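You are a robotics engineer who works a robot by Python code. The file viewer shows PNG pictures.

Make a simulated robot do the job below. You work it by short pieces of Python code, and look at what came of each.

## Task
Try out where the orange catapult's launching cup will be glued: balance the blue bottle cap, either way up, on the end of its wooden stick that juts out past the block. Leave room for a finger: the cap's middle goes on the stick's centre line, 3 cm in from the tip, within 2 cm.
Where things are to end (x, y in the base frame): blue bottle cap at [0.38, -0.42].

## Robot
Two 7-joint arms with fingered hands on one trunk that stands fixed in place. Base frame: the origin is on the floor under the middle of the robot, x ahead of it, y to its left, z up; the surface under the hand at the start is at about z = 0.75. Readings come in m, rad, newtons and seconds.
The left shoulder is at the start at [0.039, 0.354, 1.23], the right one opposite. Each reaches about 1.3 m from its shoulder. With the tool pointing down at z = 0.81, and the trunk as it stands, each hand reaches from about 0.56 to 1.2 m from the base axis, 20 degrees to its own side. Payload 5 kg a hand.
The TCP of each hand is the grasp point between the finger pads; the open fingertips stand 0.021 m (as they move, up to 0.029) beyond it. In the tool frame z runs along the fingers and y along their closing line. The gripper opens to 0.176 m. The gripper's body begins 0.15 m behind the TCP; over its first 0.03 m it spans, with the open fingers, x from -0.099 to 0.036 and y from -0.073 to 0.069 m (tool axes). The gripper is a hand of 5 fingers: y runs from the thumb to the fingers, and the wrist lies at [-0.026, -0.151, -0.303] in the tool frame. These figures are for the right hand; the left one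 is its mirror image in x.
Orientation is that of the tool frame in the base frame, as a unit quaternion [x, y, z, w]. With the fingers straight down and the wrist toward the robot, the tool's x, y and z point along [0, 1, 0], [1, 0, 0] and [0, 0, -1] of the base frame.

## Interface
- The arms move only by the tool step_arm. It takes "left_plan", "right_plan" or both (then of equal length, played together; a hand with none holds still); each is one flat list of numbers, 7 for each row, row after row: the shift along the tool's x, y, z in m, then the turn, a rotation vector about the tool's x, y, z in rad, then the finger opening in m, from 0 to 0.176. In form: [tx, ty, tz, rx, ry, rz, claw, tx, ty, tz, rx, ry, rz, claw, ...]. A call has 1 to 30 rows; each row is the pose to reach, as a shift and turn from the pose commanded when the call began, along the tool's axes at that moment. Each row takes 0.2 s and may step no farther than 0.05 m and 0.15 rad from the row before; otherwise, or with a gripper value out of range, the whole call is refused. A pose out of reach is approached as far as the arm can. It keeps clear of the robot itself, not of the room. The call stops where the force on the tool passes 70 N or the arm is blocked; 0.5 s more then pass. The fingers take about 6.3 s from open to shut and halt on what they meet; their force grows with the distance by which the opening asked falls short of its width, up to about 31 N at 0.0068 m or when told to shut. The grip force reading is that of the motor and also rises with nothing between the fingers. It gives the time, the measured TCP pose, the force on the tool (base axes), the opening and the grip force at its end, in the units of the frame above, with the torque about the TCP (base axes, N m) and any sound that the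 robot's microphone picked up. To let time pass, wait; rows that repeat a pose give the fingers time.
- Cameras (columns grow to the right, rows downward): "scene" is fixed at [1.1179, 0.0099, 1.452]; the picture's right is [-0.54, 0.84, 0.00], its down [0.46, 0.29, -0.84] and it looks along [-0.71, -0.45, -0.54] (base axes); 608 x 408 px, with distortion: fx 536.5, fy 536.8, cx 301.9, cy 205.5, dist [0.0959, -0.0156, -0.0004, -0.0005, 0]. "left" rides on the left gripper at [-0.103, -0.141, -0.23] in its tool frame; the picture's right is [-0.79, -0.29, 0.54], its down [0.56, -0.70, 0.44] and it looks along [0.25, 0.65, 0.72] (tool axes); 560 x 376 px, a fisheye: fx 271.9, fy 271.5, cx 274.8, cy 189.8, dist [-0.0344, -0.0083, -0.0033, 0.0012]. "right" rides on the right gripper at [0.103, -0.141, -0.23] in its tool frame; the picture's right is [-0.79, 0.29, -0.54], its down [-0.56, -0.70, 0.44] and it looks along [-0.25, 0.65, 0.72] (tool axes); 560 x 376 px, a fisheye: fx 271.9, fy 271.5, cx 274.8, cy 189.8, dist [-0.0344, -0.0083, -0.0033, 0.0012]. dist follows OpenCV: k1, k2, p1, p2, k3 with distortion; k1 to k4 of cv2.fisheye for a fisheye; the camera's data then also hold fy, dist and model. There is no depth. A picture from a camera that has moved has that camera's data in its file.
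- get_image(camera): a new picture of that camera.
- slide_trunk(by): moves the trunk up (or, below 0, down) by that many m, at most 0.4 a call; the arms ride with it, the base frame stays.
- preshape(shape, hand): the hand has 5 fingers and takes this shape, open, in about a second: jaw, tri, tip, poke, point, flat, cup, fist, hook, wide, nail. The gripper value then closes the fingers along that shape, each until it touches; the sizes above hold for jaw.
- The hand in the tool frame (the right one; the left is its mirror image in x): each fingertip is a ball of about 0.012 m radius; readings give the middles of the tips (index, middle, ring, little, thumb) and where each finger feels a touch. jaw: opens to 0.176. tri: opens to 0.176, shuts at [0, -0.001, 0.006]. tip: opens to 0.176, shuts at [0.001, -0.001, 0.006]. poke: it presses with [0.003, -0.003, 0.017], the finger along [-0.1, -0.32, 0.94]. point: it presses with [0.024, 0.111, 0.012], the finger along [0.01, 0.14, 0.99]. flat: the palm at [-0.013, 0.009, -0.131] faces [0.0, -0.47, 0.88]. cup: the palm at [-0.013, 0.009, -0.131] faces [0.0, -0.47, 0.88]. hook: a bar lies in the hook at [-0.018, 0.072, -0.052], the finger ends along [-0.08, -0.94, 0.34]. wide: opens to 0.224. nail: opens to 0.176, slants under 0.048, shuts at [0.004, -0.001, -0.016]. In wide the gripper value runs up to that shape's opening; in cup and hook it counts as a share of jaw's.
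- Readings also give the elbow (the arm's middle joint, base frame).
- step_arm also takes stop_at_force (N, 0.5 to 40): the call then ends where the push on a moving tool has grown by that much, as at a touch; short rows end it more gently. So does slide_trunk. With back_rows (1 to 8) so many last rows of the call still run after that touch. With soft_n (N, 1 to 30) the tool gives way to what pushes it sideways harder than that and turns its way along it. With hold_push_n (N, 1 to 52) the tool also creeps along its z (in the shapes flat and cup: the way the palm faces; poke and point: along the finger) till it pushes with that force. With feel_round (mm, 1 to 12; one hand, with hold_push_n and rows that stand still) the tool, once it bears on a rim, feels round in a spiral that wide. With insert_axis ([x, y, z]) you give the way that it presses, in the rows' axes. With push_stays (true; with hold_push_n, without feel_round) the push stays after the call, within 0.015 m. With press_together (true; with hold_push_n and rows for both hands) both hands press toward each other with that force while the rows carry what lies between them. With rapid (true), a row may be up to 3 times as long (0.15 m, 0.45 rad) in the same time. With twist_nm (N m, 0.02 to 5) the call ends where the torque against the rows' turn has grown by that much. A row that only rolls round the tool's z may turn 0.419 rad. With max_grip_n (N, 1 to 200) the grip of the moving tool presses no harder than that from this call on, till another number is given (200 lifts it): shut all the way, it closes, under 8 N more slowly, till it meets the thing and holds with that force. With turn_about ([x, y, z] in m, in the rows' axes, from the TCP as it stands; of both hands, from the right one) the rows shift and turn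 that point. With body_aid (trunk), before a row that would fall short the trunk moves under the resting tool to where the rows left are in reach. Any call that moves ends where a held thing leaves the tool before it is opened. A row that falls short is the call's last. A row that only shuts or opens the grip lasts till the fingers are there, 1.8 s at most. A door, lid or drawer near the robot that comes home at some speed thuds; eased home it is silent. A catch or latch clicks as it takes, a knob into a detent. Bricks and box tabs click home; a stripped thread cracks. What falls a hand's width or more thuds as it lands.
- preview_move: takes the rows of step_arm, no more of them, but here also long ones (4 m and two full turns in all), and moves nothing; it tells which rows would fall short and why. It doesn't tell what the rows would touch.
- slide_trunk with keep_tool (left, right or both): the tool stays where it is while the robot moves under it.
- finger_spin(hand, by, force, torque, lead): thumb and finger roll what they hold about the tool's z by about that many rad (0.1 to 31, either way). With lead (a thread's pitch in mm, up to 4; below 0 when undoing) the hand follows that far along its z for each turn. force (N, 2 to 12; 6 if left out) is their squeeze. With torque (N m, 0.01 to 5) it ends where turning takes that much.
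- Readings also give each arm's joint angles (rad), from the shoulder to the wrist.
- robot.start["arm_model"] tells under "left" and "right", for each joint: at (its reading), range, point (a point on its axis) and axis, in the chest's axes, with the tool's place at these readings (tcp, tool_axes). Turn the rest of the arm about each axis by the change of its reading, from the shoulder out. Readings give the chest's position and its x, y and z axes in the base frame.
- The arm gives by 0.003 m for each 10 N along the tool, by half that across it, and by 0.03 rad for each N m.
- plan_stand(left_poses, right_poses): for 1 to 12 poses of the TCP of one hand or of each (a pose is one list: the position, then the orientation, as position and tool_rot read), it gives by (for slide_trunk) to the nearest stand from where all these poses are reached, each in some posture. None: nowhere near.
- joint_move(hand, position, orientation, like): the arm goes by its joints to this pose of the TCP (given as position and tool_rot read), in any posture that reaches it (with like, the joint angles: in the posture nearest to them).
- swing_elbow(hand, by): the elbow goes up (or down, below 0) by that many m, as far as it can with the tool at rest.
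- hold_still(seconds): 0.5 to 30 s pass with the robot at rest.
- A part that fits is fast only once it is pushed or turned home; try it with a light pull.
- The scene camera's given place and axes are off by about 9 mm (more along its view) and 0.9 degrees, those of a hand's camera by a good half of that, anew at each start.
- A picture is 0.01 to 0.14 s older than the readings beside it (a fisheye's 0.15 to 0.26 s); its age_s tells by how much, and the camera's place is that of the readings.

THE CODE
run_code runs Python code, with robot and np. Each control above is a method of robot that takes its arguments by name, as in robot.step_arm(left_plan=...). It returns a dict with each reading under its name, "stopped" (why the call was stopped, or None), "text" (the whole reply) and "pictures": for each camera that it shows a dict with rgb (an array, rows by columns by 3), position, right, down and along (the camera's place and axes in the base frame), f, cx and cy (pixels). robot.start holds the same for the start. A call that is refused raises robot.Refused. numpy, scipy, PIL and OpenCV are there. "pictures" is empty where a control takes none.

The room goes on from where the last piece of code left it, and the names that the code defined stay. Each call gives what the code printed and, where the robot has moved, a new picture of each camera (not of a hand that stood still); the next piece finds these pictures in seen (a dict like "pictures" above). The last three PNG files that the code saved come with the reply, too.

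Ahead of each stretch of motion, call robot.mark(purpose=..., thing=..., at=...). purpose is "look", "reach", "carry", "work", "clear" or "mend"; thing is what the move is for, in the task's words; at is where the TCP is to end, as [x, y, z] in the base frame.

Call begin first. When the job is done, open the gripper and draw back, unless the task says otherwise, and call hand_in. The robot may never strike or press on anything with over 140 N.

Request:
begin()

```text
The code runs in /workdir/runs/start0.
time_s: 0.0
left_position: [0.6613, -0.0413, 0.9195]
left_tool_rot: [0.707, 0.707, 0.001, 0.0]
left_contact_force: [0.0, 0.2, 0.5]
left_moment: [-0.01, 0.0, -0.01]
left_grip_width: 0.1752
left_gripper_force: 0.1
left_shape: jaw
left_fingertips: [[-0.011, 0.1002, 0.0058], [0.0189, 0.1, 0.0067], [0.0482, 0.1013, 0.0003], [0.0756, 0.0976, -0.0316], [-0.0007, -0.101, 0.0039]]
left_joint angles: [1.187, 0.157, -1.134, 1.991, 0.524, -1.998, 1.318]
left_elbow: [0.4929, 0.3987, 1.0233]
right_position: [0.5558, -0.7025, 0.9554]
right_tool_rot: [0.708, 0.707, 0.0, -0.001]
right_contact_force: [1.2, -0.2, 0.3]
right_moment: [0.01, -0.01, 0.01]
right_grip_width: 0.1756
right_gripper_force: 0.1
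right_shape: jaw
right_fingertips: [[0.0112, 0.1008, 0.0057], [-0.0192, 0.1004, 0.0069], [-0.0481, 0.1009, -0.0002], [-0.0753, 0.0984, -0.0317], [0.0005, -0.1009, 0.0045]]
right_joint angles: [0.815, 1.955, -0.873, 2.173, 1.473, -0.719, 0.457]
right_elbow: [-0.0508, -0.8299, 1.3672]
trunk travel left (down, up): [-0.39, 0.411]
chest position: [0.0368, -0.0003, 1.2305]
chest axes: [[0.996, 0.0003, -0.0898], [-0.0003, 1.0, 0.0001], [0.0898, 0.0, 0.996]]
at 0 s; pictures: scene, right, left
```

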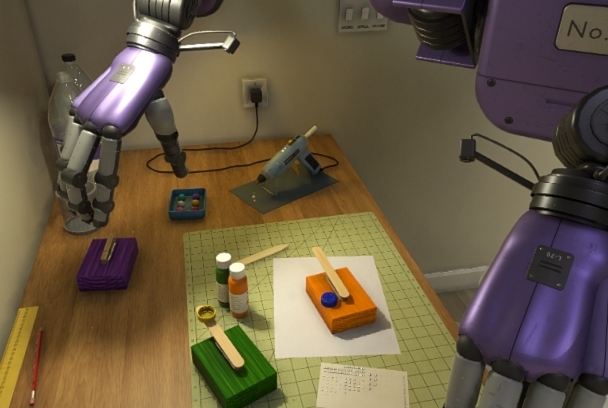

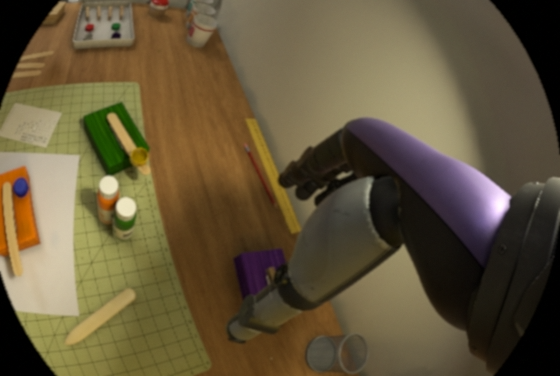

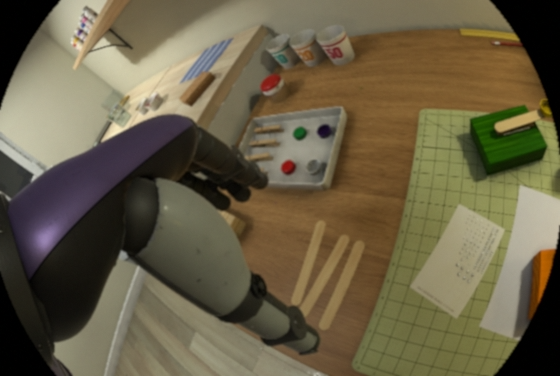

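```python
from PIL import Image
import cv2
S=robot.start
print(S.keys())
for k,p in S['pictures'].items():
    print(k,{a:(b if a!='rgb' else b.shape) for a,b in p.items()})
print(S['arm_model'])
def crop(p,box,s,name):
    im=Image.fromarray(np.asarray(p['rgb']).astype(np.uint8)).crop(box)
    im=im.resize((im.width*s,im.height*s),Image.BICUBIC); im.save(name)
crop(S['pictures']['scene'],(270,230,410,360),7,'a.png')
crop(S['pictures']['right'],(0,140,120,320),6,'b.png')
crop(S['pictures']['scene'],(0,0,608,408),2,'c.png')
```

```text
dict_keys(['stopped', 'text', 'time_s', 'left_position', 'left_tool_rot', 'left_contact_force', 'left_moment', 'left_grip_width', 'left_gripper_force', 'left_shape', 'left_fingertips', 'left_joint angles', 'left_elbow', 'right_position', 'right_tool_rot', 'right_contact_force', 'right_moment', 'right_grip_width', 'right_gripper_force', 'right_shape', 'right_fingertips', 'right_joint angles', 'right_elbow', 'trunk travel left (down, up)', 'chest position', 'chest axes', 'pictures', 'arm_model'])
scene {'position': array([1.1179, 0.0099, 1.452 ]), 'right': array([-0.5369,  0.8437,  0.    ]), 'down': array([ 0.4595,  0.2924, -0.8387]), 'along': array([-0.7075, -0.4503, -0.5446]), 'f': 536.5, 'cx': 301.9, 'cy': 205.5, 'fy': 536.8, 'dist': array([ 0.0959, -0.0156, -0.0004, -0.0005,  0.    ]), 'model': 'radial', 'age_s': 0.074, 'rgb': (408, 608, 3)}
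right {'position': array([ 0.4175, -0.5971,  1.185 ]), 'right': array([ 0.2861, -0.7927,  0.5383]), 'down': array([-0.7036, -0.5552, -0.4437]), 'along': array([ 0.6505, -0.2518, -0.7165]), 'f': 271.9, 'cx': 274.8, 'cy': 189.8, 'fy': 271.5, 'dist': array([-0.0344, -0.0083, -0.0033,  0.0012]), 'model': 'fisheye', 'age_s': 0.217, 'rgb': (376, 560, 3)}
left {'position': array([ 0.5206, -0.1451,  1.15  ]), 'right': array([-0.2875, -0.7915, -0.5393]), 'down': array([-0.7027,  0.5569, -0.4427]), 'along': array([ 0.6508,  0.2517, -0.7164]), 'f': 271.9, 'cx': 274.8, 'cy': 189.8, 'fy': 271.5, 'dist': array([-0.0344, -0.0083, -0.0033,  0.0012]), 'model': 'fisheye', 'age_s': 0.202, 'rgb': (376, 560, 3)}
{'left': {'at': [1.18647, 0.15743, -1.13359, 1.9916, 0.5236, -1.99858, 1.3179], 'range': [[-1.15192, 2.96706], [-0.40143, 2.56563], [-2.56563, 2.56563], [0.03491, 2.51327], [-2.86234, 2.86234], [-2.00713, 2.00713], [-3.00197, 3.00197]], 'point': [[0.0025, 0.2685, -0.0007], [0.0025, 0.3542, -0.0007], [0.1404, 0.3777, -0.0542], [0.4726, 0.3996, -0.1664], [0.4908, 0.2616, -0.1055], [0.4546, -0.0144, 0.0384], [0.4921, -0.0144, -0.0018]], 'axis': [[0.0, -1.0, 0.0001], [0.3618, 0.0001, 0.9323], [-0.9207, -0.1568, 0.3573], [-0.2659, -0.4182, -0.8686], [0.1154, 0.8807, -0.4594], [-0.7088, -0.251, -0.6593], [-0.6811, 0.0002, 0.7322]], 'slides': [False, False, False, False, False, False, False], 'tcp': [0.6358, -0.0408, -0.247], 'tool_axes': [[-0.0004, 1.0, -0.0006], [0.9946, 0.0005, 0.1033], [0.1033, -0.0006, -0.9946]]}, 'right': {'at': [0.81594, 1.95442, -0.87336, 2.17328, 1.47271, -0.71925, 0.45693], 'range': [[-1.15192, 2.96706], [-0.40143, 2.56563], [-2.56563, 2.56563], [0.03491, 2.51327], [-2.86234, 2.86234], [-2.00713, 2.00713], [-3.00197, 3.00197]], 'point': [[0.0025, -0.2683, -0.0006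], [0.0025, -0.354, -0.0006], [-0.0389, -0.4929, 0.0372], [-0.1002, -0.8275, 0.1253], [0.0509, -0.8189, 0.111], [0.3472, -0.7283, 0.0647], [0.3847, -0.7283, 0.0244]], 'axis': [[0.0, -1.0, 0.0001], [-0.6748, 0.0, -0.738], [-0.2762, -0.9273, 0.2526], [0.0777, 0.2404, 0.9676], [0.9458, 0.2892, -0.1479], [0.3215, -0.8986, 0.2986], [0.6809, 0.0002, -0.7324]], 'slides': [False, False, False, False, False, False, False], 'tcp': [0.5284, -0.7018, -0.2208], 'tool_axes': [[0.0019, 1.0, 0.002], [0.9947, -0.0021, 0.103], [0.103, 0.0018, -0.9947]]}}
at 0 s; pictures: a.png, b.png, c.png
```

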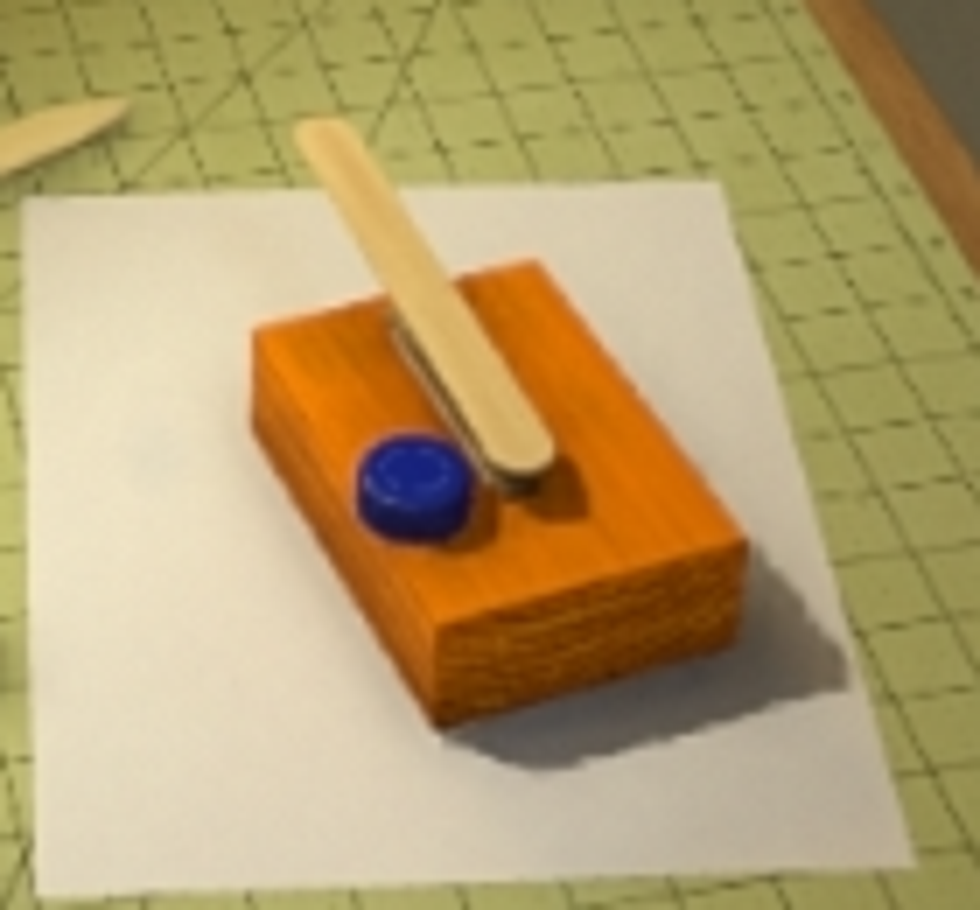

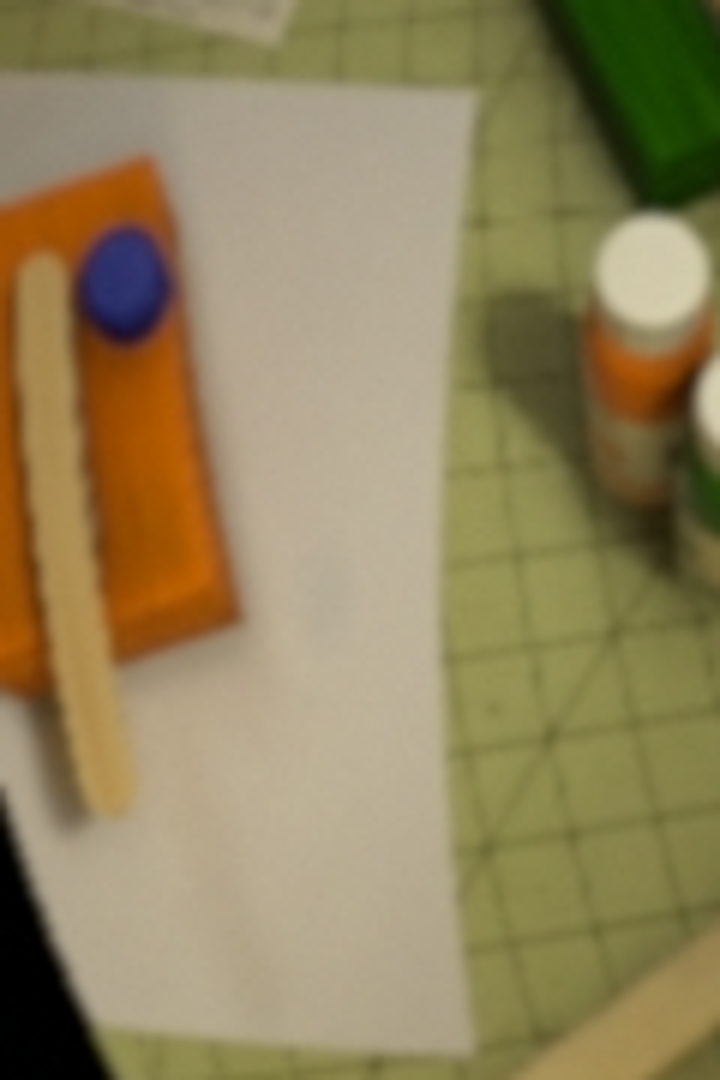

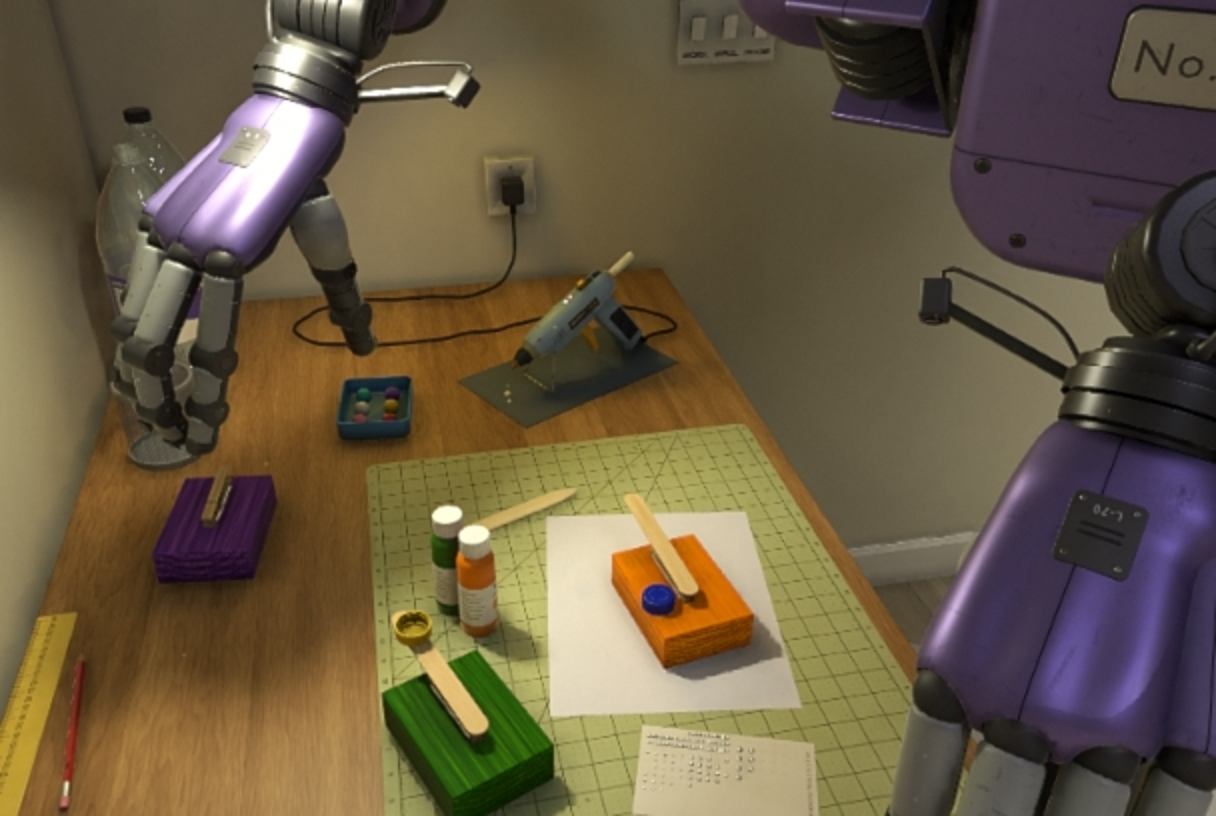

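```python
from scipy.spatial.transform import Rotation as Rot
np.set_printoptions(precision=4,suppress=True,linewidth=160)
def K(p): return np.array([[p['f'],0,p['cx']],[0,p['fy'],p['cy']],[0,0,1.]])
def Rc(p):
    R=np.stack([p['right'],p['down'],p['along']],1)
    u,s,vt=np.linalg.svd(R); return u@vt
def ray(p,uv):
    a=np.array([[uv]],float)
    if p['model']=='fisheye': n=cv2.fisheye.undistortPoints(a,K(p),np.array(p['dist'],float))[0,0]
    else: n=cv2.undistortPoints(a,K(p),np.array(p['dist'],float))[0,0]
    d=Rc(p)@np.array([n[0],n[1],1.]); return np.array(p['position']),d/np.linalg.norm(d)
def proj(p,X):
    X=np.atleast_2d(np.array(X,float)); c=(X-p['position'])@Rc(p)
    if p['model']=='fisheye':
        r=np.hypot(c[:,0],c[:,1]); th=np.arctan2(r,c[:,2]); k=p['dist']
        td=th*(1+k[0]*th**2+k[1]*th**4+k[2]*th**6+k[3]*th**8)
        return np.stack([p['f']*td*c[:,0]/r+p['cx'],p['fy']*td*c[:,1]/r+p['cy']],1)
    return cv2.projectPoints(c,np.zeros(3),np.zeros(3),K(p),np.array(p['dist'],float))[0][:,0]
def atz(p,uv,z):
    o,d=ray(p,uv); return o+d*(z-o[2])/d[2]
def tri(obs):
    A=np.zeros((3,3));b=np.zeros(3);rs=[ray(p,uv) for p,uv in obs]
    for o,d in rs:
        M=np.eye(3)-np.outer(d,d);A+=M;b+=M@o
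    X=np.linalg.solve(A,b)
    return X,[round(float(np.linalg.norm(np.cross(X-o,d))),4) for o,d in rs]
sc=S['pictures']['scene'];r0=S['pictures']['right'];l0=S['pictures']['left']
def uvc(xy,box,s): return ((xy[0]+.5)/s-.5+box[0],(xy[1]+.5)/s-.5+box[1])
A=lambda x,y:uvc((x,y),(270,230),7)
B=lambda x,y:uvc((x,y),(0,140),6)
pts={'captop':(A(415,470),B(124,282)),'tip':(A(320,120),B(110,815)),'butt':(A(525,473),B(42,250)),
'blk_near_left':(A(440,628),B(152,155)),'blk_far_left':(A(253,331),B(228,575)),'blk_far_left_bot':(A(252,430),B(240,620)),
'paperFL':(A(22,198),B(475,1055)),'paperNL':(A(37,897),B(477,92))}
for k,(a,b) in pts.items(): print(k,*tri([(sc,a),(r0,b)]))
for n,a in [('paperFL',A(22,198)),('paperNL',A(37,897)),('paperNR',A(917,865)),('paperFR',A(720,181)),('blkbotN',A(440,730)),('blkbotR',A(737,642)),('blkbotL',A(252,430))]: print(n,atz(sc,a,0.753))
crop(l0,(440,90,560,360),4,'a.png')
crop(r0,(0,0,280,376),3,'b.png')
```

```text
captop [ 0.4794 -0.3427  0.7802] [0.0039, 0.0039]
tip [ 0.3715 -0.4346  0.7876] [0.0016, 0.0016]
butt [ 0.4671 -0.3151  0.7842] [0.002, 0.002]
blk_near_left [ 0.5146 -0.3143  0.7693] [0.0034, 0.0034]
blk_far_left [ 0.4425 -0.4175  0.7656] [0.0056, 0.0056]
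blk_far_left_bot [ 0.4395 -0.4159  0.7291] [0.0024, 0.0024]
paperFL [ 0.383  -0.5363  0.723 ] [0.0031, 0.0031]
paperNL [ 0.6145 -0.3703  0.7345] [0.0046, 0.0046]
paperFL [ 0.4108 -0.512   0.753 ]
paperNL [ 0.6242 -0.3573  0.753 ]
paperNR [ 0.5029 -0.1862  0.753 ]
paperFR [ 0.2922 -0.341   0.753 ]
blkbotN [ 0.5273 -0.3029  0.753 ]
blkbotR [ 0.4603 -0.254   0.753 ]
blkbotL [ 0.4599 -0.4005  0.753 ]
at 0 s; pictures: a.png, b.png
```

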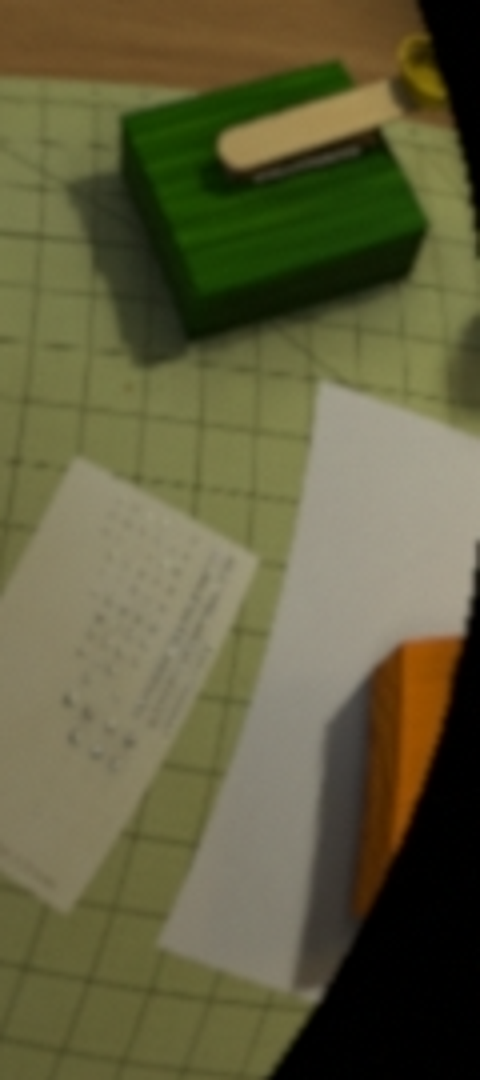

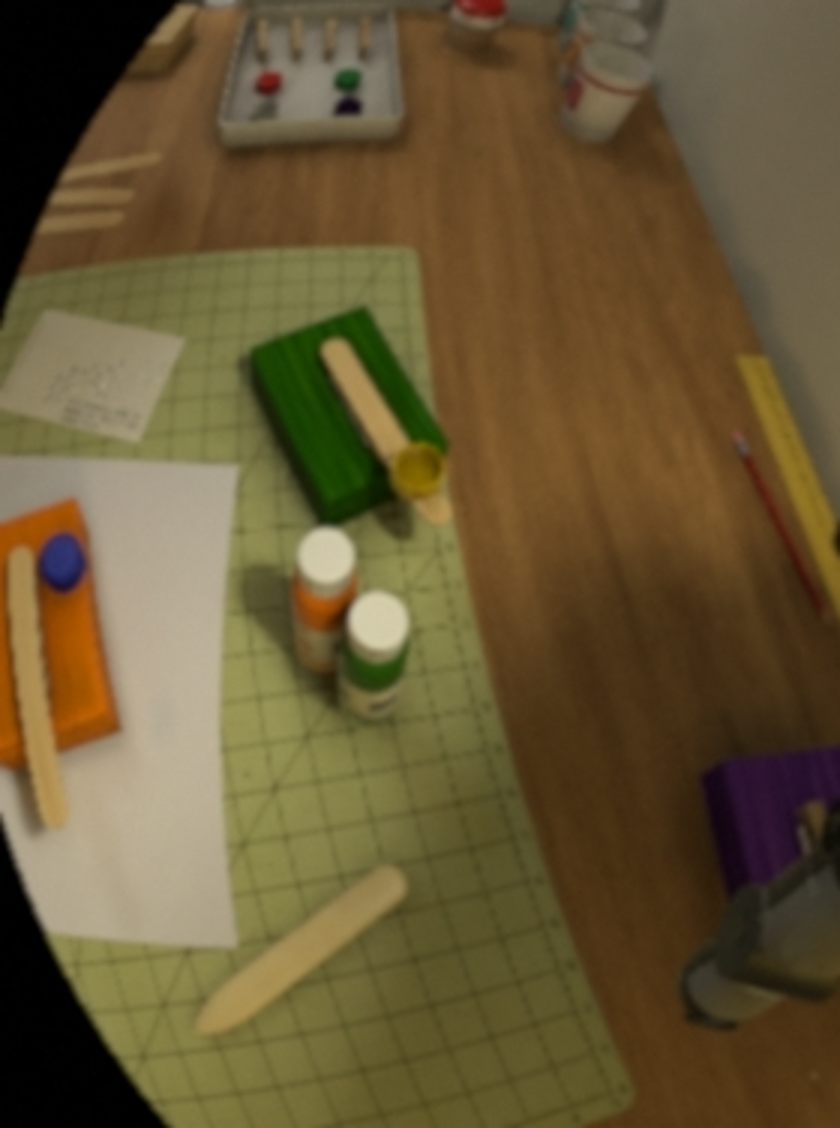

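```python
def avg(cam,n=6):
    ps=[robot.get_image(camera=cam)['pictures'][cam] for _ in range(n)]
    p=dict(ps[0]); p['rgb']=np.mean([np.asarray(q['rgb'],float) for q in ps],0); return p
sc=avg('scene');r0=avg('right');l0=avg('left')
print(r0['position'],r0['along'],l0['position'])
from PIL import ImageDraw
def view(p,box,s,name,marks=None,gain=1.0,step=10,lines=None):
    a=np.clip(np.asarray(p['rgb'],float)*gain,0,255).astype(np.uint8)
    im=Image.fromarray(a).crop(box); im=im.resize((im.width*s,im.height*s),Image.BICUBIC)
    d=ImageDraw.Draw(im)
    f=lambda u,v:((u-box[0]+.5)*s-.5,(v-box[1]+.5)*s-.5)
    for u in range(-(-box[0]//step)*step,box[2],step):
        x,_=f(u,0); d.line([(x,0),(x,6)],fill='red'); d.text((x+2,6),str(u),fill='red')
    for v in range(-(-box[1]//step)*step,box[3],step):
        _,y=f(0,v); d.line([(0,y),(6,y)],fill='red'); d.text((8,y-4),str(v),fill='red')
    if marks is not None:
        for u,v in marks:
            x,y=f(u,v); d.line([(x-4,y),(x+4,y)],fill='cyan'); d.line([(x,y-4),(x,y+4)],fill='cyan')
    if lines is not None:
        for L in lines: d.line([f(*q) for q in L],fill='magenta')
    im.save(name)
view(sc,(170,200,430,408),5,'a.png',step=20)
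view(r0,(0,70,230,376),4,'b.png',gain=1.3,step=20)
view(l0,(340,90,560,376),4,'c.png',gain=1.5,step=20)
```

```text
[ 0.4175 -0.5971  1.185 ] [ 0.6505 -0.2518 -0.7165] [ 0.5206 -0.1451  1.15  ]
at 0 s; pictures: a.png, b.png, c.png
```

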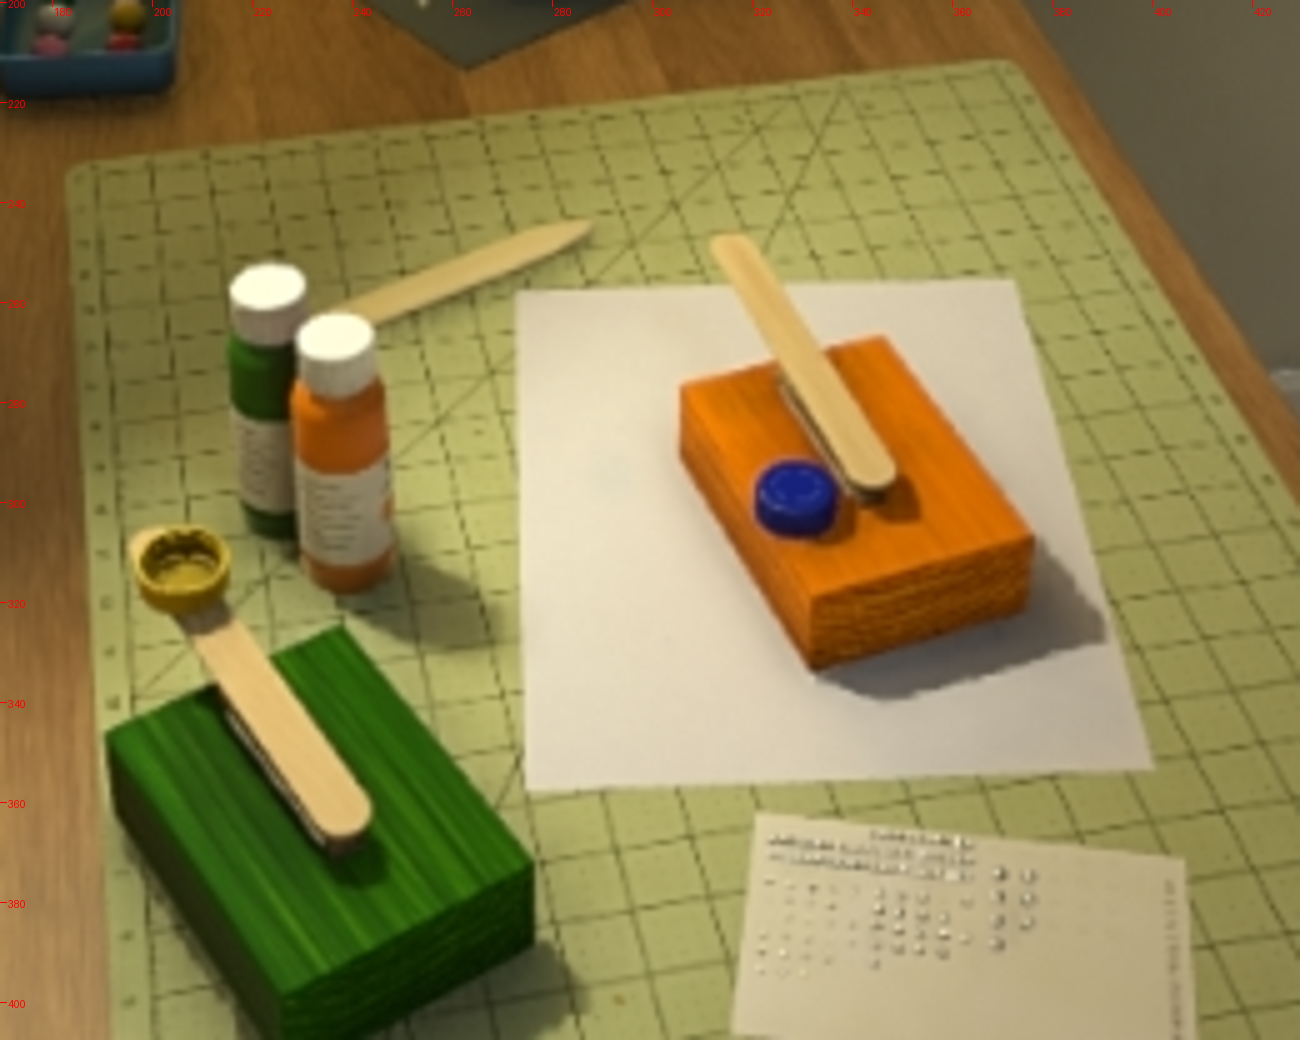

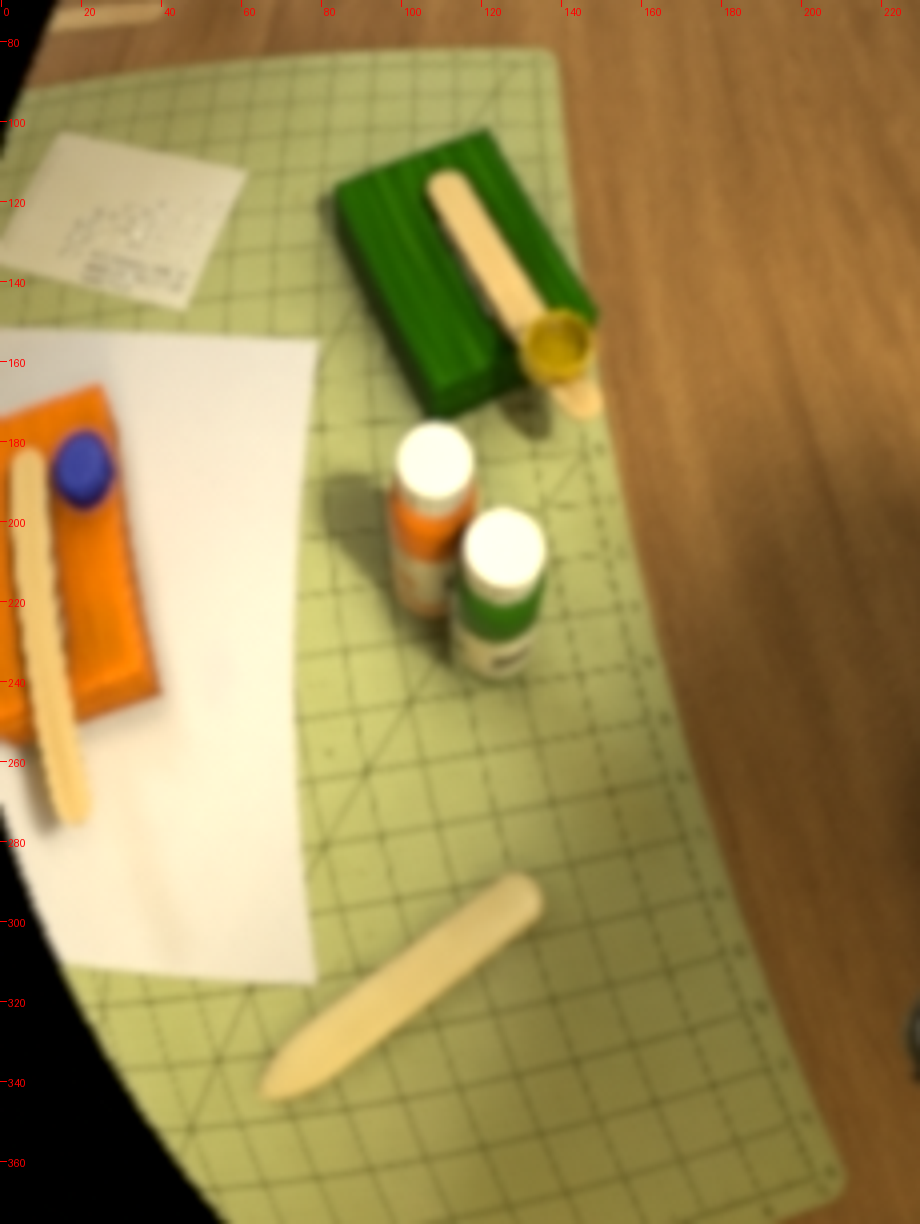

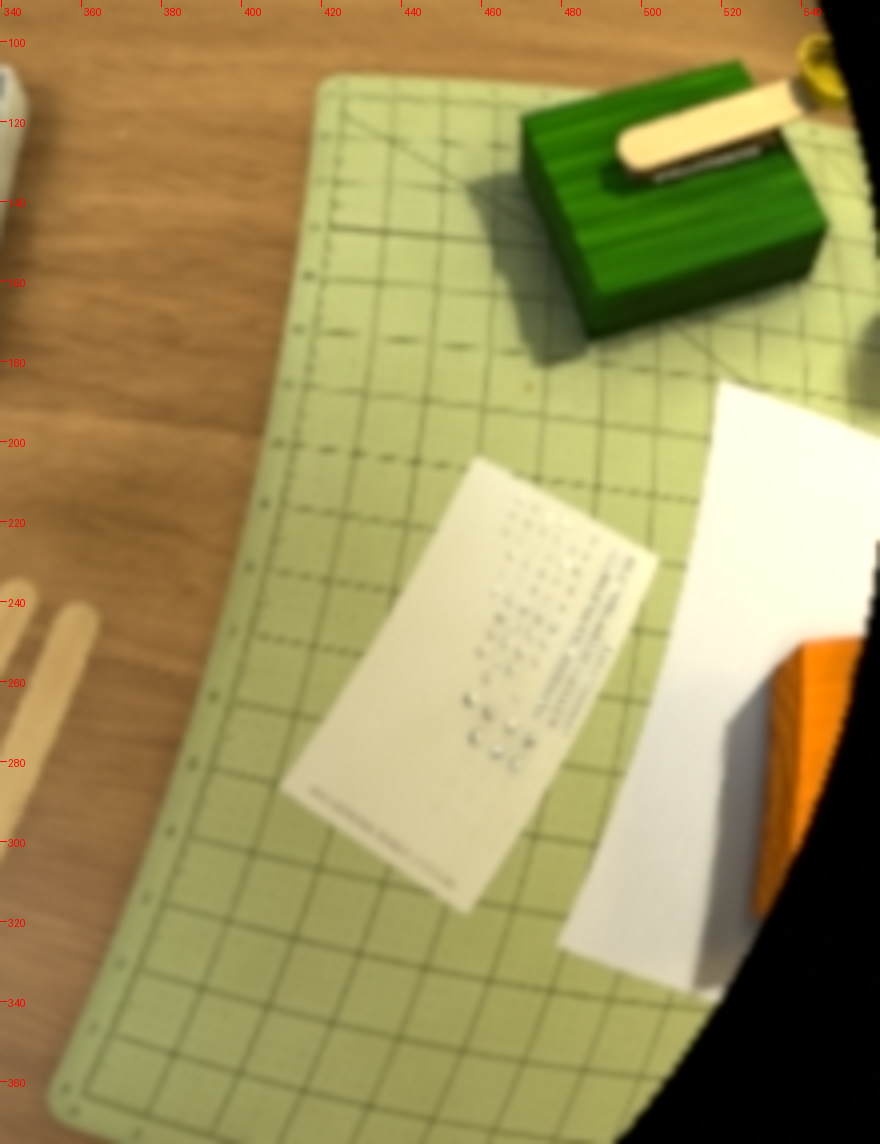

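```python
from scipy.optimize import least_squares
A=lambda x,y:uvc((x,y),(170,200),5)
B=lambda x,y:uvc((x,y),(0,70),4)
C=lambda x,y:uvc((x,y),(340,90),4)
views={'s':('scene',sc),'r0':('right',r0),'l0':('left',l0)}
obs={
'pNL':({'s':A(527,791),'r0':B(319,340),'l0':C(721,378)},'T'),
'pNR':({'s':A(1155,769),'l0':C(556,945)},'T'),
'pFL':({'s':A(516,292),'r0':B(317,984)},'T'),
'pFR':({'s':A(1014,280)},'T'),
'n1':({'s':A(757,813),'r0':B(185,311),'l0':C(659,556)},'T'),
'n2':({'s':A(1185,859),'l0':C(467,914)},'T'),
'n3':({'r0':B(249,171),'l0':C(476,455)},'T'),
'n4':({'r0':B(60,131),'l0':C(278,787)},'T'),
'matFL':({'s':A(64,165),'r0':B(853,1192)},'T'),
'matNL':({'r0':B(555,48),'l0':C(318,73)},'T'),
'spot':({'s':A(619,1000),'l0':C(529,386)},'T'),
'g1':({'s':A(105,735),'r0':B(600,318),'l0':C(740,59)},'G'),
'g2':({'s':A(341,624),'r0':B(432,392),'l0':C(829,223)},'G'),
'g3':({'s':A(534,862),'r0':B(332,187),'l0':C(598,297)},'G'),
'g4':({'s':A(284,995),'r0':B(487,127),'l0':C(520,117)},'G'),
'g3b':({'s':A(535,940),'l0':C(588,342)},'T'),
'o1':({'s':A(814,598),'r0':B(101,383),'l0':C(803,643)},'O'),
'o2':({'s':A(681,386),'r0':B(150,664)},'O'),
'o3':({'s':A(884,335)},'O'),
'o4':({'s':A(1034,535)},'O'),
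'o2b':({'s':A(680,456),'r0':B(161,693)},'T'),
'o4b':({'s':A(1026,609),'l0':C(751,913)},'T'),
'bo':({'s':A(336,336),'r0':B(435,459)},'B'),
'bg':({'s':A(268,286),'r0':B(505,545)},'B'),
'ycap':({'s':A(183,560),'r0':B(560,343)},None),
'gbutt':({'s':A(352,836),'r0':B(440,170),'l0':C(617,151)},None),
'cap':({'s':A(796,487),'r0':B(82,464)},None),
'tip':({'s':A(725,235),'r0':B(75,825)},None),
'butt':({'s':A(879,488),'r0':B(28,447)},None),
'fold':({'s':A(594,224),'r0':B(261,1096)},None),
}
def corrected(cam,p,cal):
    d=cal[cam]; R=Rc(p); q=dict(p)
    q['position']=np.array(p['position'])+R@d[:3]
    R2=R@Rot.from_rotvec(d[3:]).as_matrix()
    q['right'],q['down'],q['along']=R2[:,0],R2[:,1],R2[:,2]; return q
def bundle(views,obs,extra=None,verbose=True):
    names=list(obs); cams=['scene','right','left']; planes=sorted({o[1] for o in obs.values() if o[1]})
    X0=[]
    for n in names:
        o=obs[n][0]
        X0.append(tri([(views[v][1],uv) for v,uv in o.items()])[0] if len(o)>1 else atz(views[list(o)[0]][1],list(o.values())[0],0.75))
    x0=np.concatenate([np.zeros(18),np.full(len(planes),0.76),np.ravel(X0)])
    def unpack(x):
        return {c:x[6*i:6*i+6] for i,c in enumerate(cams)},dict(zip(planes,x[18:18+len(planes)])),dict(zip(names,x[18+len(planes):].reshape(-1,3)))
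    def res(x,det=False):
        cal,pl,X=unpack(x); r=[];D={}
        for v,(c,p) in views.items():
            ns=[n for n in names if v in obs[n][0]]
            if not ns: continue
            e=proj(corrected(c,p,cal),[X[n] for n in ns])-np.array([obs[n][0][v] for n in ns])
            D[v]=dict(zip(ns,e)); r+=list(e.ravel()/0.5)
        for n in names:
            if obs[n][1]: r.append((X[n][2]-pl[obs[n][1]])/0.0004)
        r+=list(cal['scene']/np.array([.005,.005,.009,.009,.009,.009]))
        for c in ['right','left']: r+=list(cal[c]/np.array([.003,.003,.004,.005,.005,.005]))
        if extra: r+=list(extra(cal,pl,X))
        return D if det else np.array(r)
    s=least_squares(res,x0,loss='soft_l1',f_scale=2,x_scale=0.01)
    cal,pl,X=unpack(s.x); cov=np.linalg.pinv(s.jac.T@s.jac); sd=unpack(np.sqrt(np.diag(cov)))
    if verbose:
        print(cal,pl,sd[1]); D=res(s.x,True)
        for n in names: print(n,X[n],sd[2][n],{v:np.round(D[v][n],1).tolist() for v in obs[n][0]})
    return cal,pl,X
cal,pl,X=bundle(views,obs)
nrm=np.linalg.norm
for a,b in [('pNL','pNR'),('pNL','pFL'),('pFL','pFR'),('pFR','pNR'),('n1','n2'),('n1','n3'),('matFL','matNL'),('o1','o2'),('o1','o4'),('o2','o3'),('tip','butt')]: print(a,b,nrm(X[a]-X[b]))
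```

```text
{'scene': array([-0.0028, -0.0006, -0.0041,  0.0236,  0.0019, -0.003 ]), 'right': array([-0.0009, -0.0005, -0.0147, -0.0001, -0.0035, -0.0022]), 'left': array([ 0.0023, -0.0006,  0.0069, -0.0012, -0.001 , -0.0015])} {'B': np.float64(0.8627429847587855), 'G': np.float64(0.7905114529999218), 'O': np.float64(0.790611038724464), 'T': np.float64(0.754656398016736)} {'B': np.float64(0.004354551046032064), 'G': np.float64(0.004784171296074746), 'O': np.float64(0.004895522503083832), 'T': np.float64(0.005130528033454336)}
pNL [ 0.6019 -0.3733  0.7547] [0.0035 0.0025 0.0051] {'s': [-0.3, -0.1], 'r0': [-0.2, 0.2], 'l0': [-0.3, 0.1]}
pNR [ 0.4767 -0.198   0.7546] [0.0034 0.0028 0.0051] {'s': [0.2, -0.1], 'l0': [0.0, -0.2]}
pFL [ 0.3759 -0.5365  0.7546] [0.0037 0.0029 0.0052] {'s': [0.1, -0.4], 'r0': [0.1, -0.2]}
pFR [ 0.2538 -0.3601  0.7547] [0.0046 0.003  0.0051] {'s': [0.0, -0.0]}
n1 [ 0.5678 -0.3029  0.7546] [0.0034 0.0025 0.0051] {'s': [-0.2, -0.2], 'r0': [-0.1, -0.3], 'l0': [0.0, 0.1]}
n2 [ 0.5073 -0.1747  0.7546] [0.0034 0.0029 0.0051] {'s': [0.0, -0.2], 'l0': [-0.1, -0.1]}
n3 [ 0.6468 -0.2655  0.7547] [0.0036 0.0026 0.0051] {'r0': [-0.1, 0.1], 'l0': [-0.1, -0.1]}
n4 [ 0.5866 -0.1369  0.7546] [0.0035 0.0031 0.0052] {'r0': [0.3, -0.2], 'l0': [0.1, 0.2]}
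matFL [ 0.4088 -0.764   0.7546] [0.0039 0.0044 0.0052] {'s': [0.5, -0.1], 'r0': [0.4, -0.2]}
matNL [ 0.8383 -0.3338  0.7547] [0.0047 0.0027 0.0051] {'r0': [0.2, 0.1], 'l0': [-0.1, 0.2]}
spot [ 0.6548 -0.301   0.7546] [0.0036 0.0025 0.0051] {'s': [-0.1, -0.2], 'l0': [-0.2, 0.1]}
g1 [ 0.6818 -0.4847  0.7903] [0.0037 0.0027 0.0048] {'s': [0.1, -0.4], 'r0': [-0.0, -0.3], 'l0': [-0.0, -0.2]}
g2 [ 0.6018 -0.4497  0.7906] [0.0035 0.0026 0.0048] {'s': [0.3, 0.2], 'r0': [0.5, -0.1], 'l0': [0.2, 0.2]}
g3 [ 0.6506 -0.3345  0.7905] [0.0036 0.0025 0.0048] {'s': [0.3, 0.2], 'r0': [0.2, -0.2], 'l0': [0.4, -0.1]}
g4 [ 0.7308 -0.3688  0.7907] [0.0039 0.0025 0.0048] {'s': [0.0, 0.4], 'r0': [-0.1, 0.5], 'l0': [0.0, -0.1]}
g3b [ 0.6514 -0.3352  0.7548] [0.0036 0.0025 0.0051] {'s': [-0.1, 0.5], 'l0': [0.4, 0.2]}
o1 [ 0.5022 -0.3189  0.7906] [0.0033 0.0025 0.0049] {'s': [0.1, -0.2], 'r0': [-0.2, 0.2], 'l0': [-0.3, -0.3]}
o2 [ 0.4319 -0.4208  0.7906] [0.0035 0.0027 0.0049] {'s': [-1.1, 0.3], 'r0': [-1.1, 0.1]}
o3 [ 0.3592 -0.3685  0.7906] [0.004  0.0028 0.0049] {'s': [0.0, -0.0]}
o4 [ 0.4318 -0.2681  0.7906] [0.0037 0.0027 0.0049] {'s': [0.0, -0.0]}
o2b [ 0.4297 -0.4194  0.7547] [0.0035 0.0026 0.0051] {'s': [0.2, 0.3], 'r0': [0.1, 0.1]}
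o4b [ 0.4321 -0.2683  0.7547] [0.0035 0.0026 0.0052] {'s': [0.0, 0.1], 'l0': [0.1, 0.0]}
bo [ 0.5474 -0.4912  0.8627] [0.0034 0.0026 0.0044] {'s': [-0.3, -0.1], 'r0': [-0.3, -0.0]}
bg [ 0.538  -0.5294  0.8628] [0.0034 0.0027 0.0044] {'s': [-0.1, 0.1], 'r0': [-0.1, 0.1]}
ycap [ 0.6352 -0.4888  0.8271] [0.0036 0.0027 0.0046] {'s': [-0.2, -0.0], 'r0': [-0.2, 0.0]}
gbutt [ 0.6833 -0.3794  0.8066] [0.0037 0.0025 0.0047] {'s': [0.4, -0.1], 'r0': [0.4, 0.2], 'l0': [-0.2, -0.1]}
cap [ 0.4691 -0.3464  0.803 ] [0.0033 0.0025 0.0049] {'s': [-0.3, 0.1], 'r0': [-0.3, -0.0]}
tip [ 0.3641 -0.4392  0.8151] [0.0035 0.0026 0.005 ] {'s': [0.3, -0.1], 'r0': [0.3, -0.1]}
butt [ 0.4555 -0.3194  0.8056] [0.0033 0.0026 0.0049] {'s': [-0.1, 0.0], 'r0': [-0.1, -0.0]}
fold [ 0.3182 -0.5349  0.755 ] [0.0039 0.003  0.0056] {'s': [0.0, -0.0], 'r0': [0.0, -0.0]}
pNL pNR 0.21543202324745064
pNL pFL 0.27873338607235143
pFL pFR 0.2145652342574463
pFR pNR 0.27557455181346374
n1 n2 0.14178257273905837
n1 n3 0.08747745085984839
matFL matNL 0.6078204171363745
o1 o2 0.12378725315431639
o1 o4 0.08679623688459571
o2 o3 0.08953852860863112
tip butt 0.15093785891694916
at 0 s; pictures: none, as the robot has not moved
```

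```python
u=X['butt']-X['tip']; print('slope deg',np.degrees(np.arctan2(-u[2],nrm(u[:2])))); u[2]=0; u/=nrm(u)
yaw=np.arctan2(u[1],u[0]); print(u,np.degrees(yaw))
R0=Rot.from_matrix(np.array([[0,1,0],[1,0,0],[0,0,-1.]]).T)
def Ry(a): return Rot.from_rotvec([0,0,a])*R0
def rows(p0,Rs,way):
    out=[]
    for p,R,g in way:
        out+=list(Rs.inv().apply(np.array(p)-p0))+list((Rs.inv()*R).as_rotvec())+[g]
    return [float(v) for v in out]
p0=np.array(S['right_position']);Rs=Rot.from_quat(S['right_tool_rot'])
Rg=Ry(yaw)
tgt=X['tip']+0.03*u; print(tgt)
way=[([0.49,-0.42,0.94],Ry(yaw*.8),.08),([0.469,-0.346,0.85],Rg,.044),([0.469,-0.346,0.787],Rg,.044),([0.469,-0.346,0.84],Rg,.03),([tgt[0],tgt[1],0.84],Rg,.03),([tgt[0],tgt[1],0.81],Rg,.03),([tgt[0],tgt[1],0.93],Rg,.03)]
print(robot.preview_move(right_plan=rows(p0,Rs,way))['text'])
print(robot.plan_stand(right_poses=[[float(v) for v in list(p)+list(R.as_quat())] for p,R,g in way])['text'])
scc=corrected('scene',sc,cal)
def circ(c,r,z,n=60): 
    t=np.linspace(0,2*np.pi,n); return np.stack([c[0]+r*np.cos(t),c[1]+r*np.sin(t),np.full(n,z)],1)
view(sc,(310,280,355,320),20,'a.png',gain=1.2,lines=[proj(scc,circ(X['cap'],.015,z)) for z in (0.7906,0.803)])
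view(sc,(310,280,355,320),20,'b.png',gain=1.5)
view(sc,(40,100,210,240),6,'c.png',gain=1.6,marks=proj(scc,p0+Rs.apply(S['right_fingertips'])))
```

```text
slope deg 3.612594752700839
[0.6066 0.795  0.    ] 52.65471155511038
[ 0.3823 -0.4153  0.8151]
right hand would fall short: row 5, 6, 7 (row 5: joint 4 at its end (1 is at the shoulder); short by 0.06 m and 0.0 rad; the last pose is in reach with the trunk moved by 0.15 m; with body_aid the robot looks for a place from which the rows are in reach)
right fingertips at the last pose, as now bent (base frame): [[0.434, -0.328, 0.925], [0.458, -0.347, 0.924], [0.482, -0.363, 0.931], [0.501, -0.382, 0.963], [0.321, -0.495, 0.927]]
by: 0.2
at 0 s; pictures: scene, a.png, b.png, c.png
```

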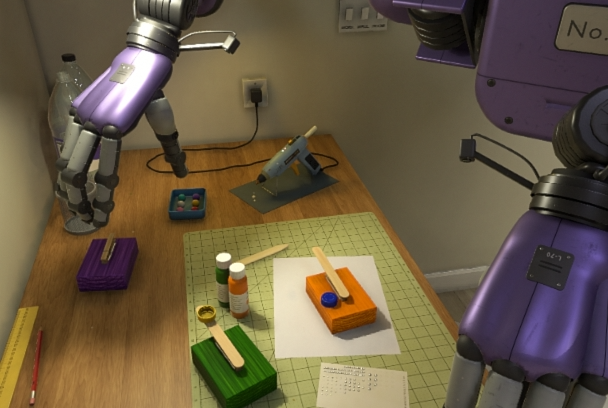

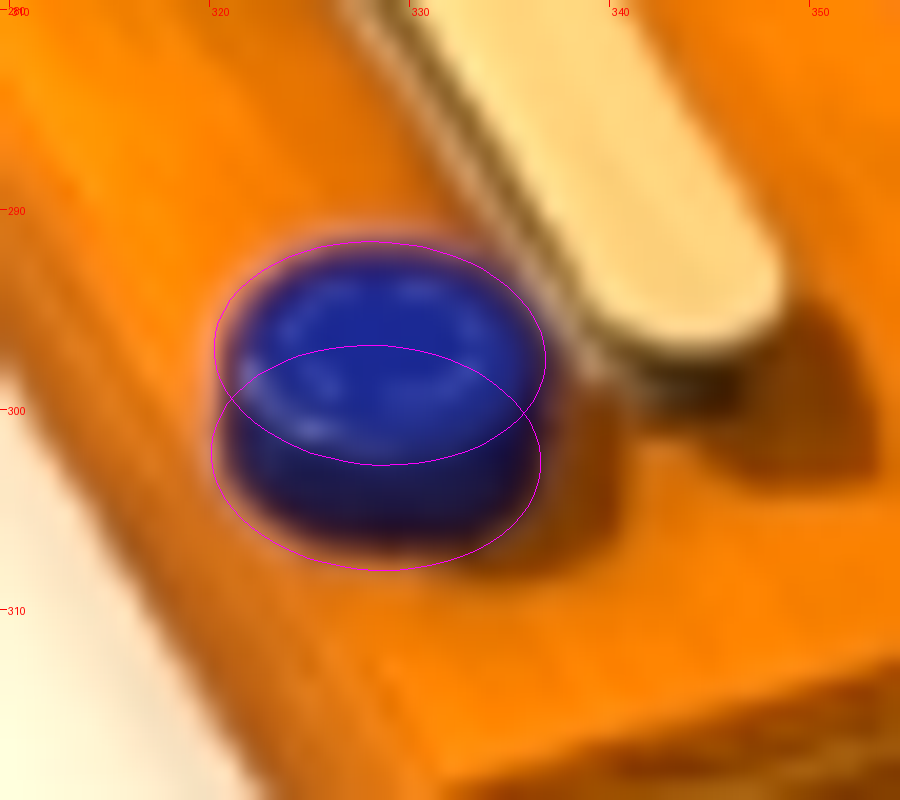

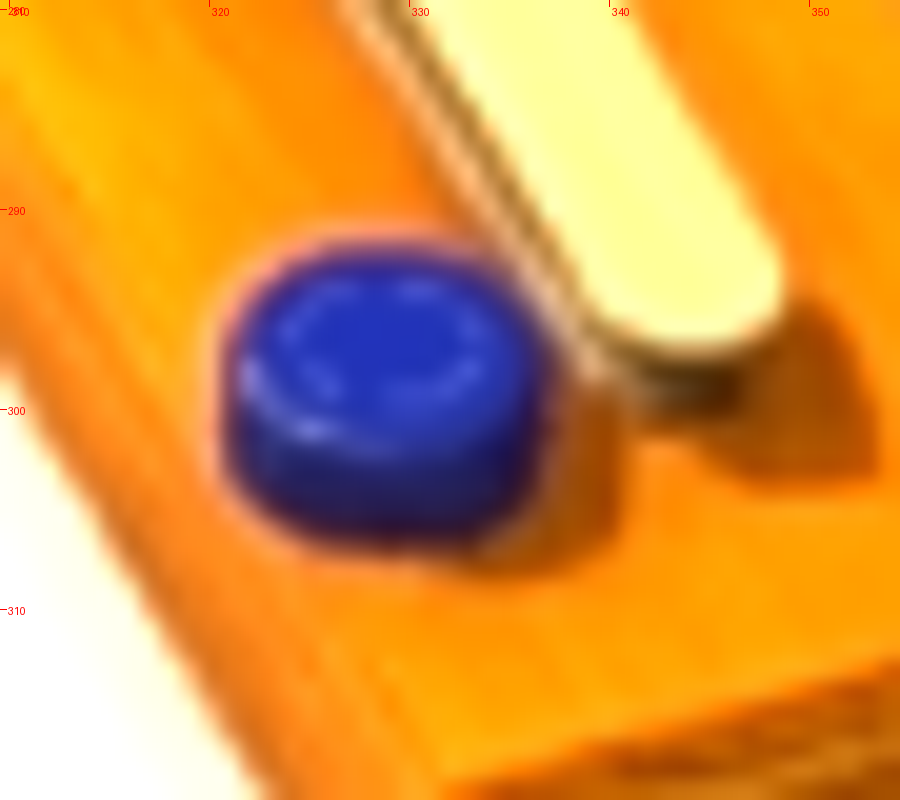

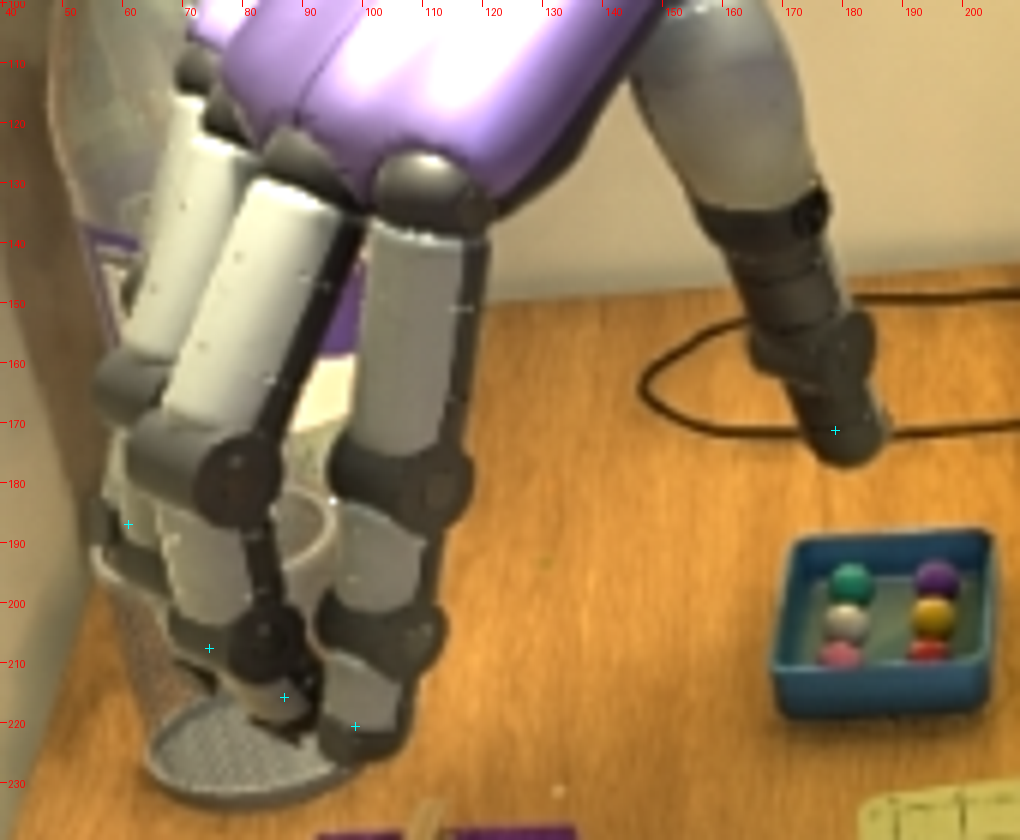

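```python
p0=np.array(S['left_position']);Rs=Rot.from_quat(S['left_tool_rot'])
yl=yaw-np.pi; Rg=Ry(yl)
way=[([0.56,-0.2,0.92],Ry(yl*.5),.1),([0.469,-0.346,0.85],Rg,.044),([0.469,-0.346,0.787],Rg,.044),([0.469,-0.346,0.84],Rg,.03),([tgt[0],tgt[1],0.84],Rg,.03),([tgt[0],tgt[1],0.81],Rg,.03),([tgt[0],tgt[1],0.93],Rg,.03)]
r=robot.preview_move(left_plan=rows(p0,Rs,way));print(r['text'],list(r))
Ra=Ry(yl+np.pi/2)
way=way[:4]+[([tgt[0],tgt[1],0.84],Ra,.03),([tgt[0],tgt[1],0.81],Ra,.03),([tgt[0],tgt[1],0.93],Ra,.03)]
print(robot.preview_move(left_plan=rows(p0,Rs,way))['text'])
view(l0,(200,250,340,376),7,'a.png',gain=1.8,marks=proj(corrected('left',l0,cal),p0+Rs.apply(S['left_fingertips'])))
view(l0,(0,0,560,376),2,'b.png',gain=1.5,step=50,marks=proj(corrected('left',l0,cal),p0+Rs.apply(S['left_fingertips'])))
```

```text
every row is in reach
left fingertips at the last pose, as now bent (base frame): [[0.312, -0.488, 0.925], [0.335, -0.506, 0.924], [0.358, -0.524, 0.931], [0.381, -0.538, 0.963], [0.442, -0.334, 0.927]] ['stopped', 'text', 'every row is in reach', 'left fingertips at the last pose, as now bent (base frame)', 'pictures']
left hand would fall short: row 5, 6, 7 (row 5: the arm would meet the robot's body; short by 0.005 m and 0.07 rad; no clear posture reaches the last pose from here; it does with the tool turned by [-0.262, -0.035, 0.0] rad about the base axes; with body_aid the robot looks for a place from which the rows are in reach)
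left fingertips at the last pose, as now bent (base frame): [[0.454, -0.484, 0.925], [0.472, -0.46, 0.924], [0.49, -0.438, 0.931], [0.504, -0.414, 0.963], [0.301, -0.353, 0.927]]
at 0 s; pictures: scene, a.png, b.png
```

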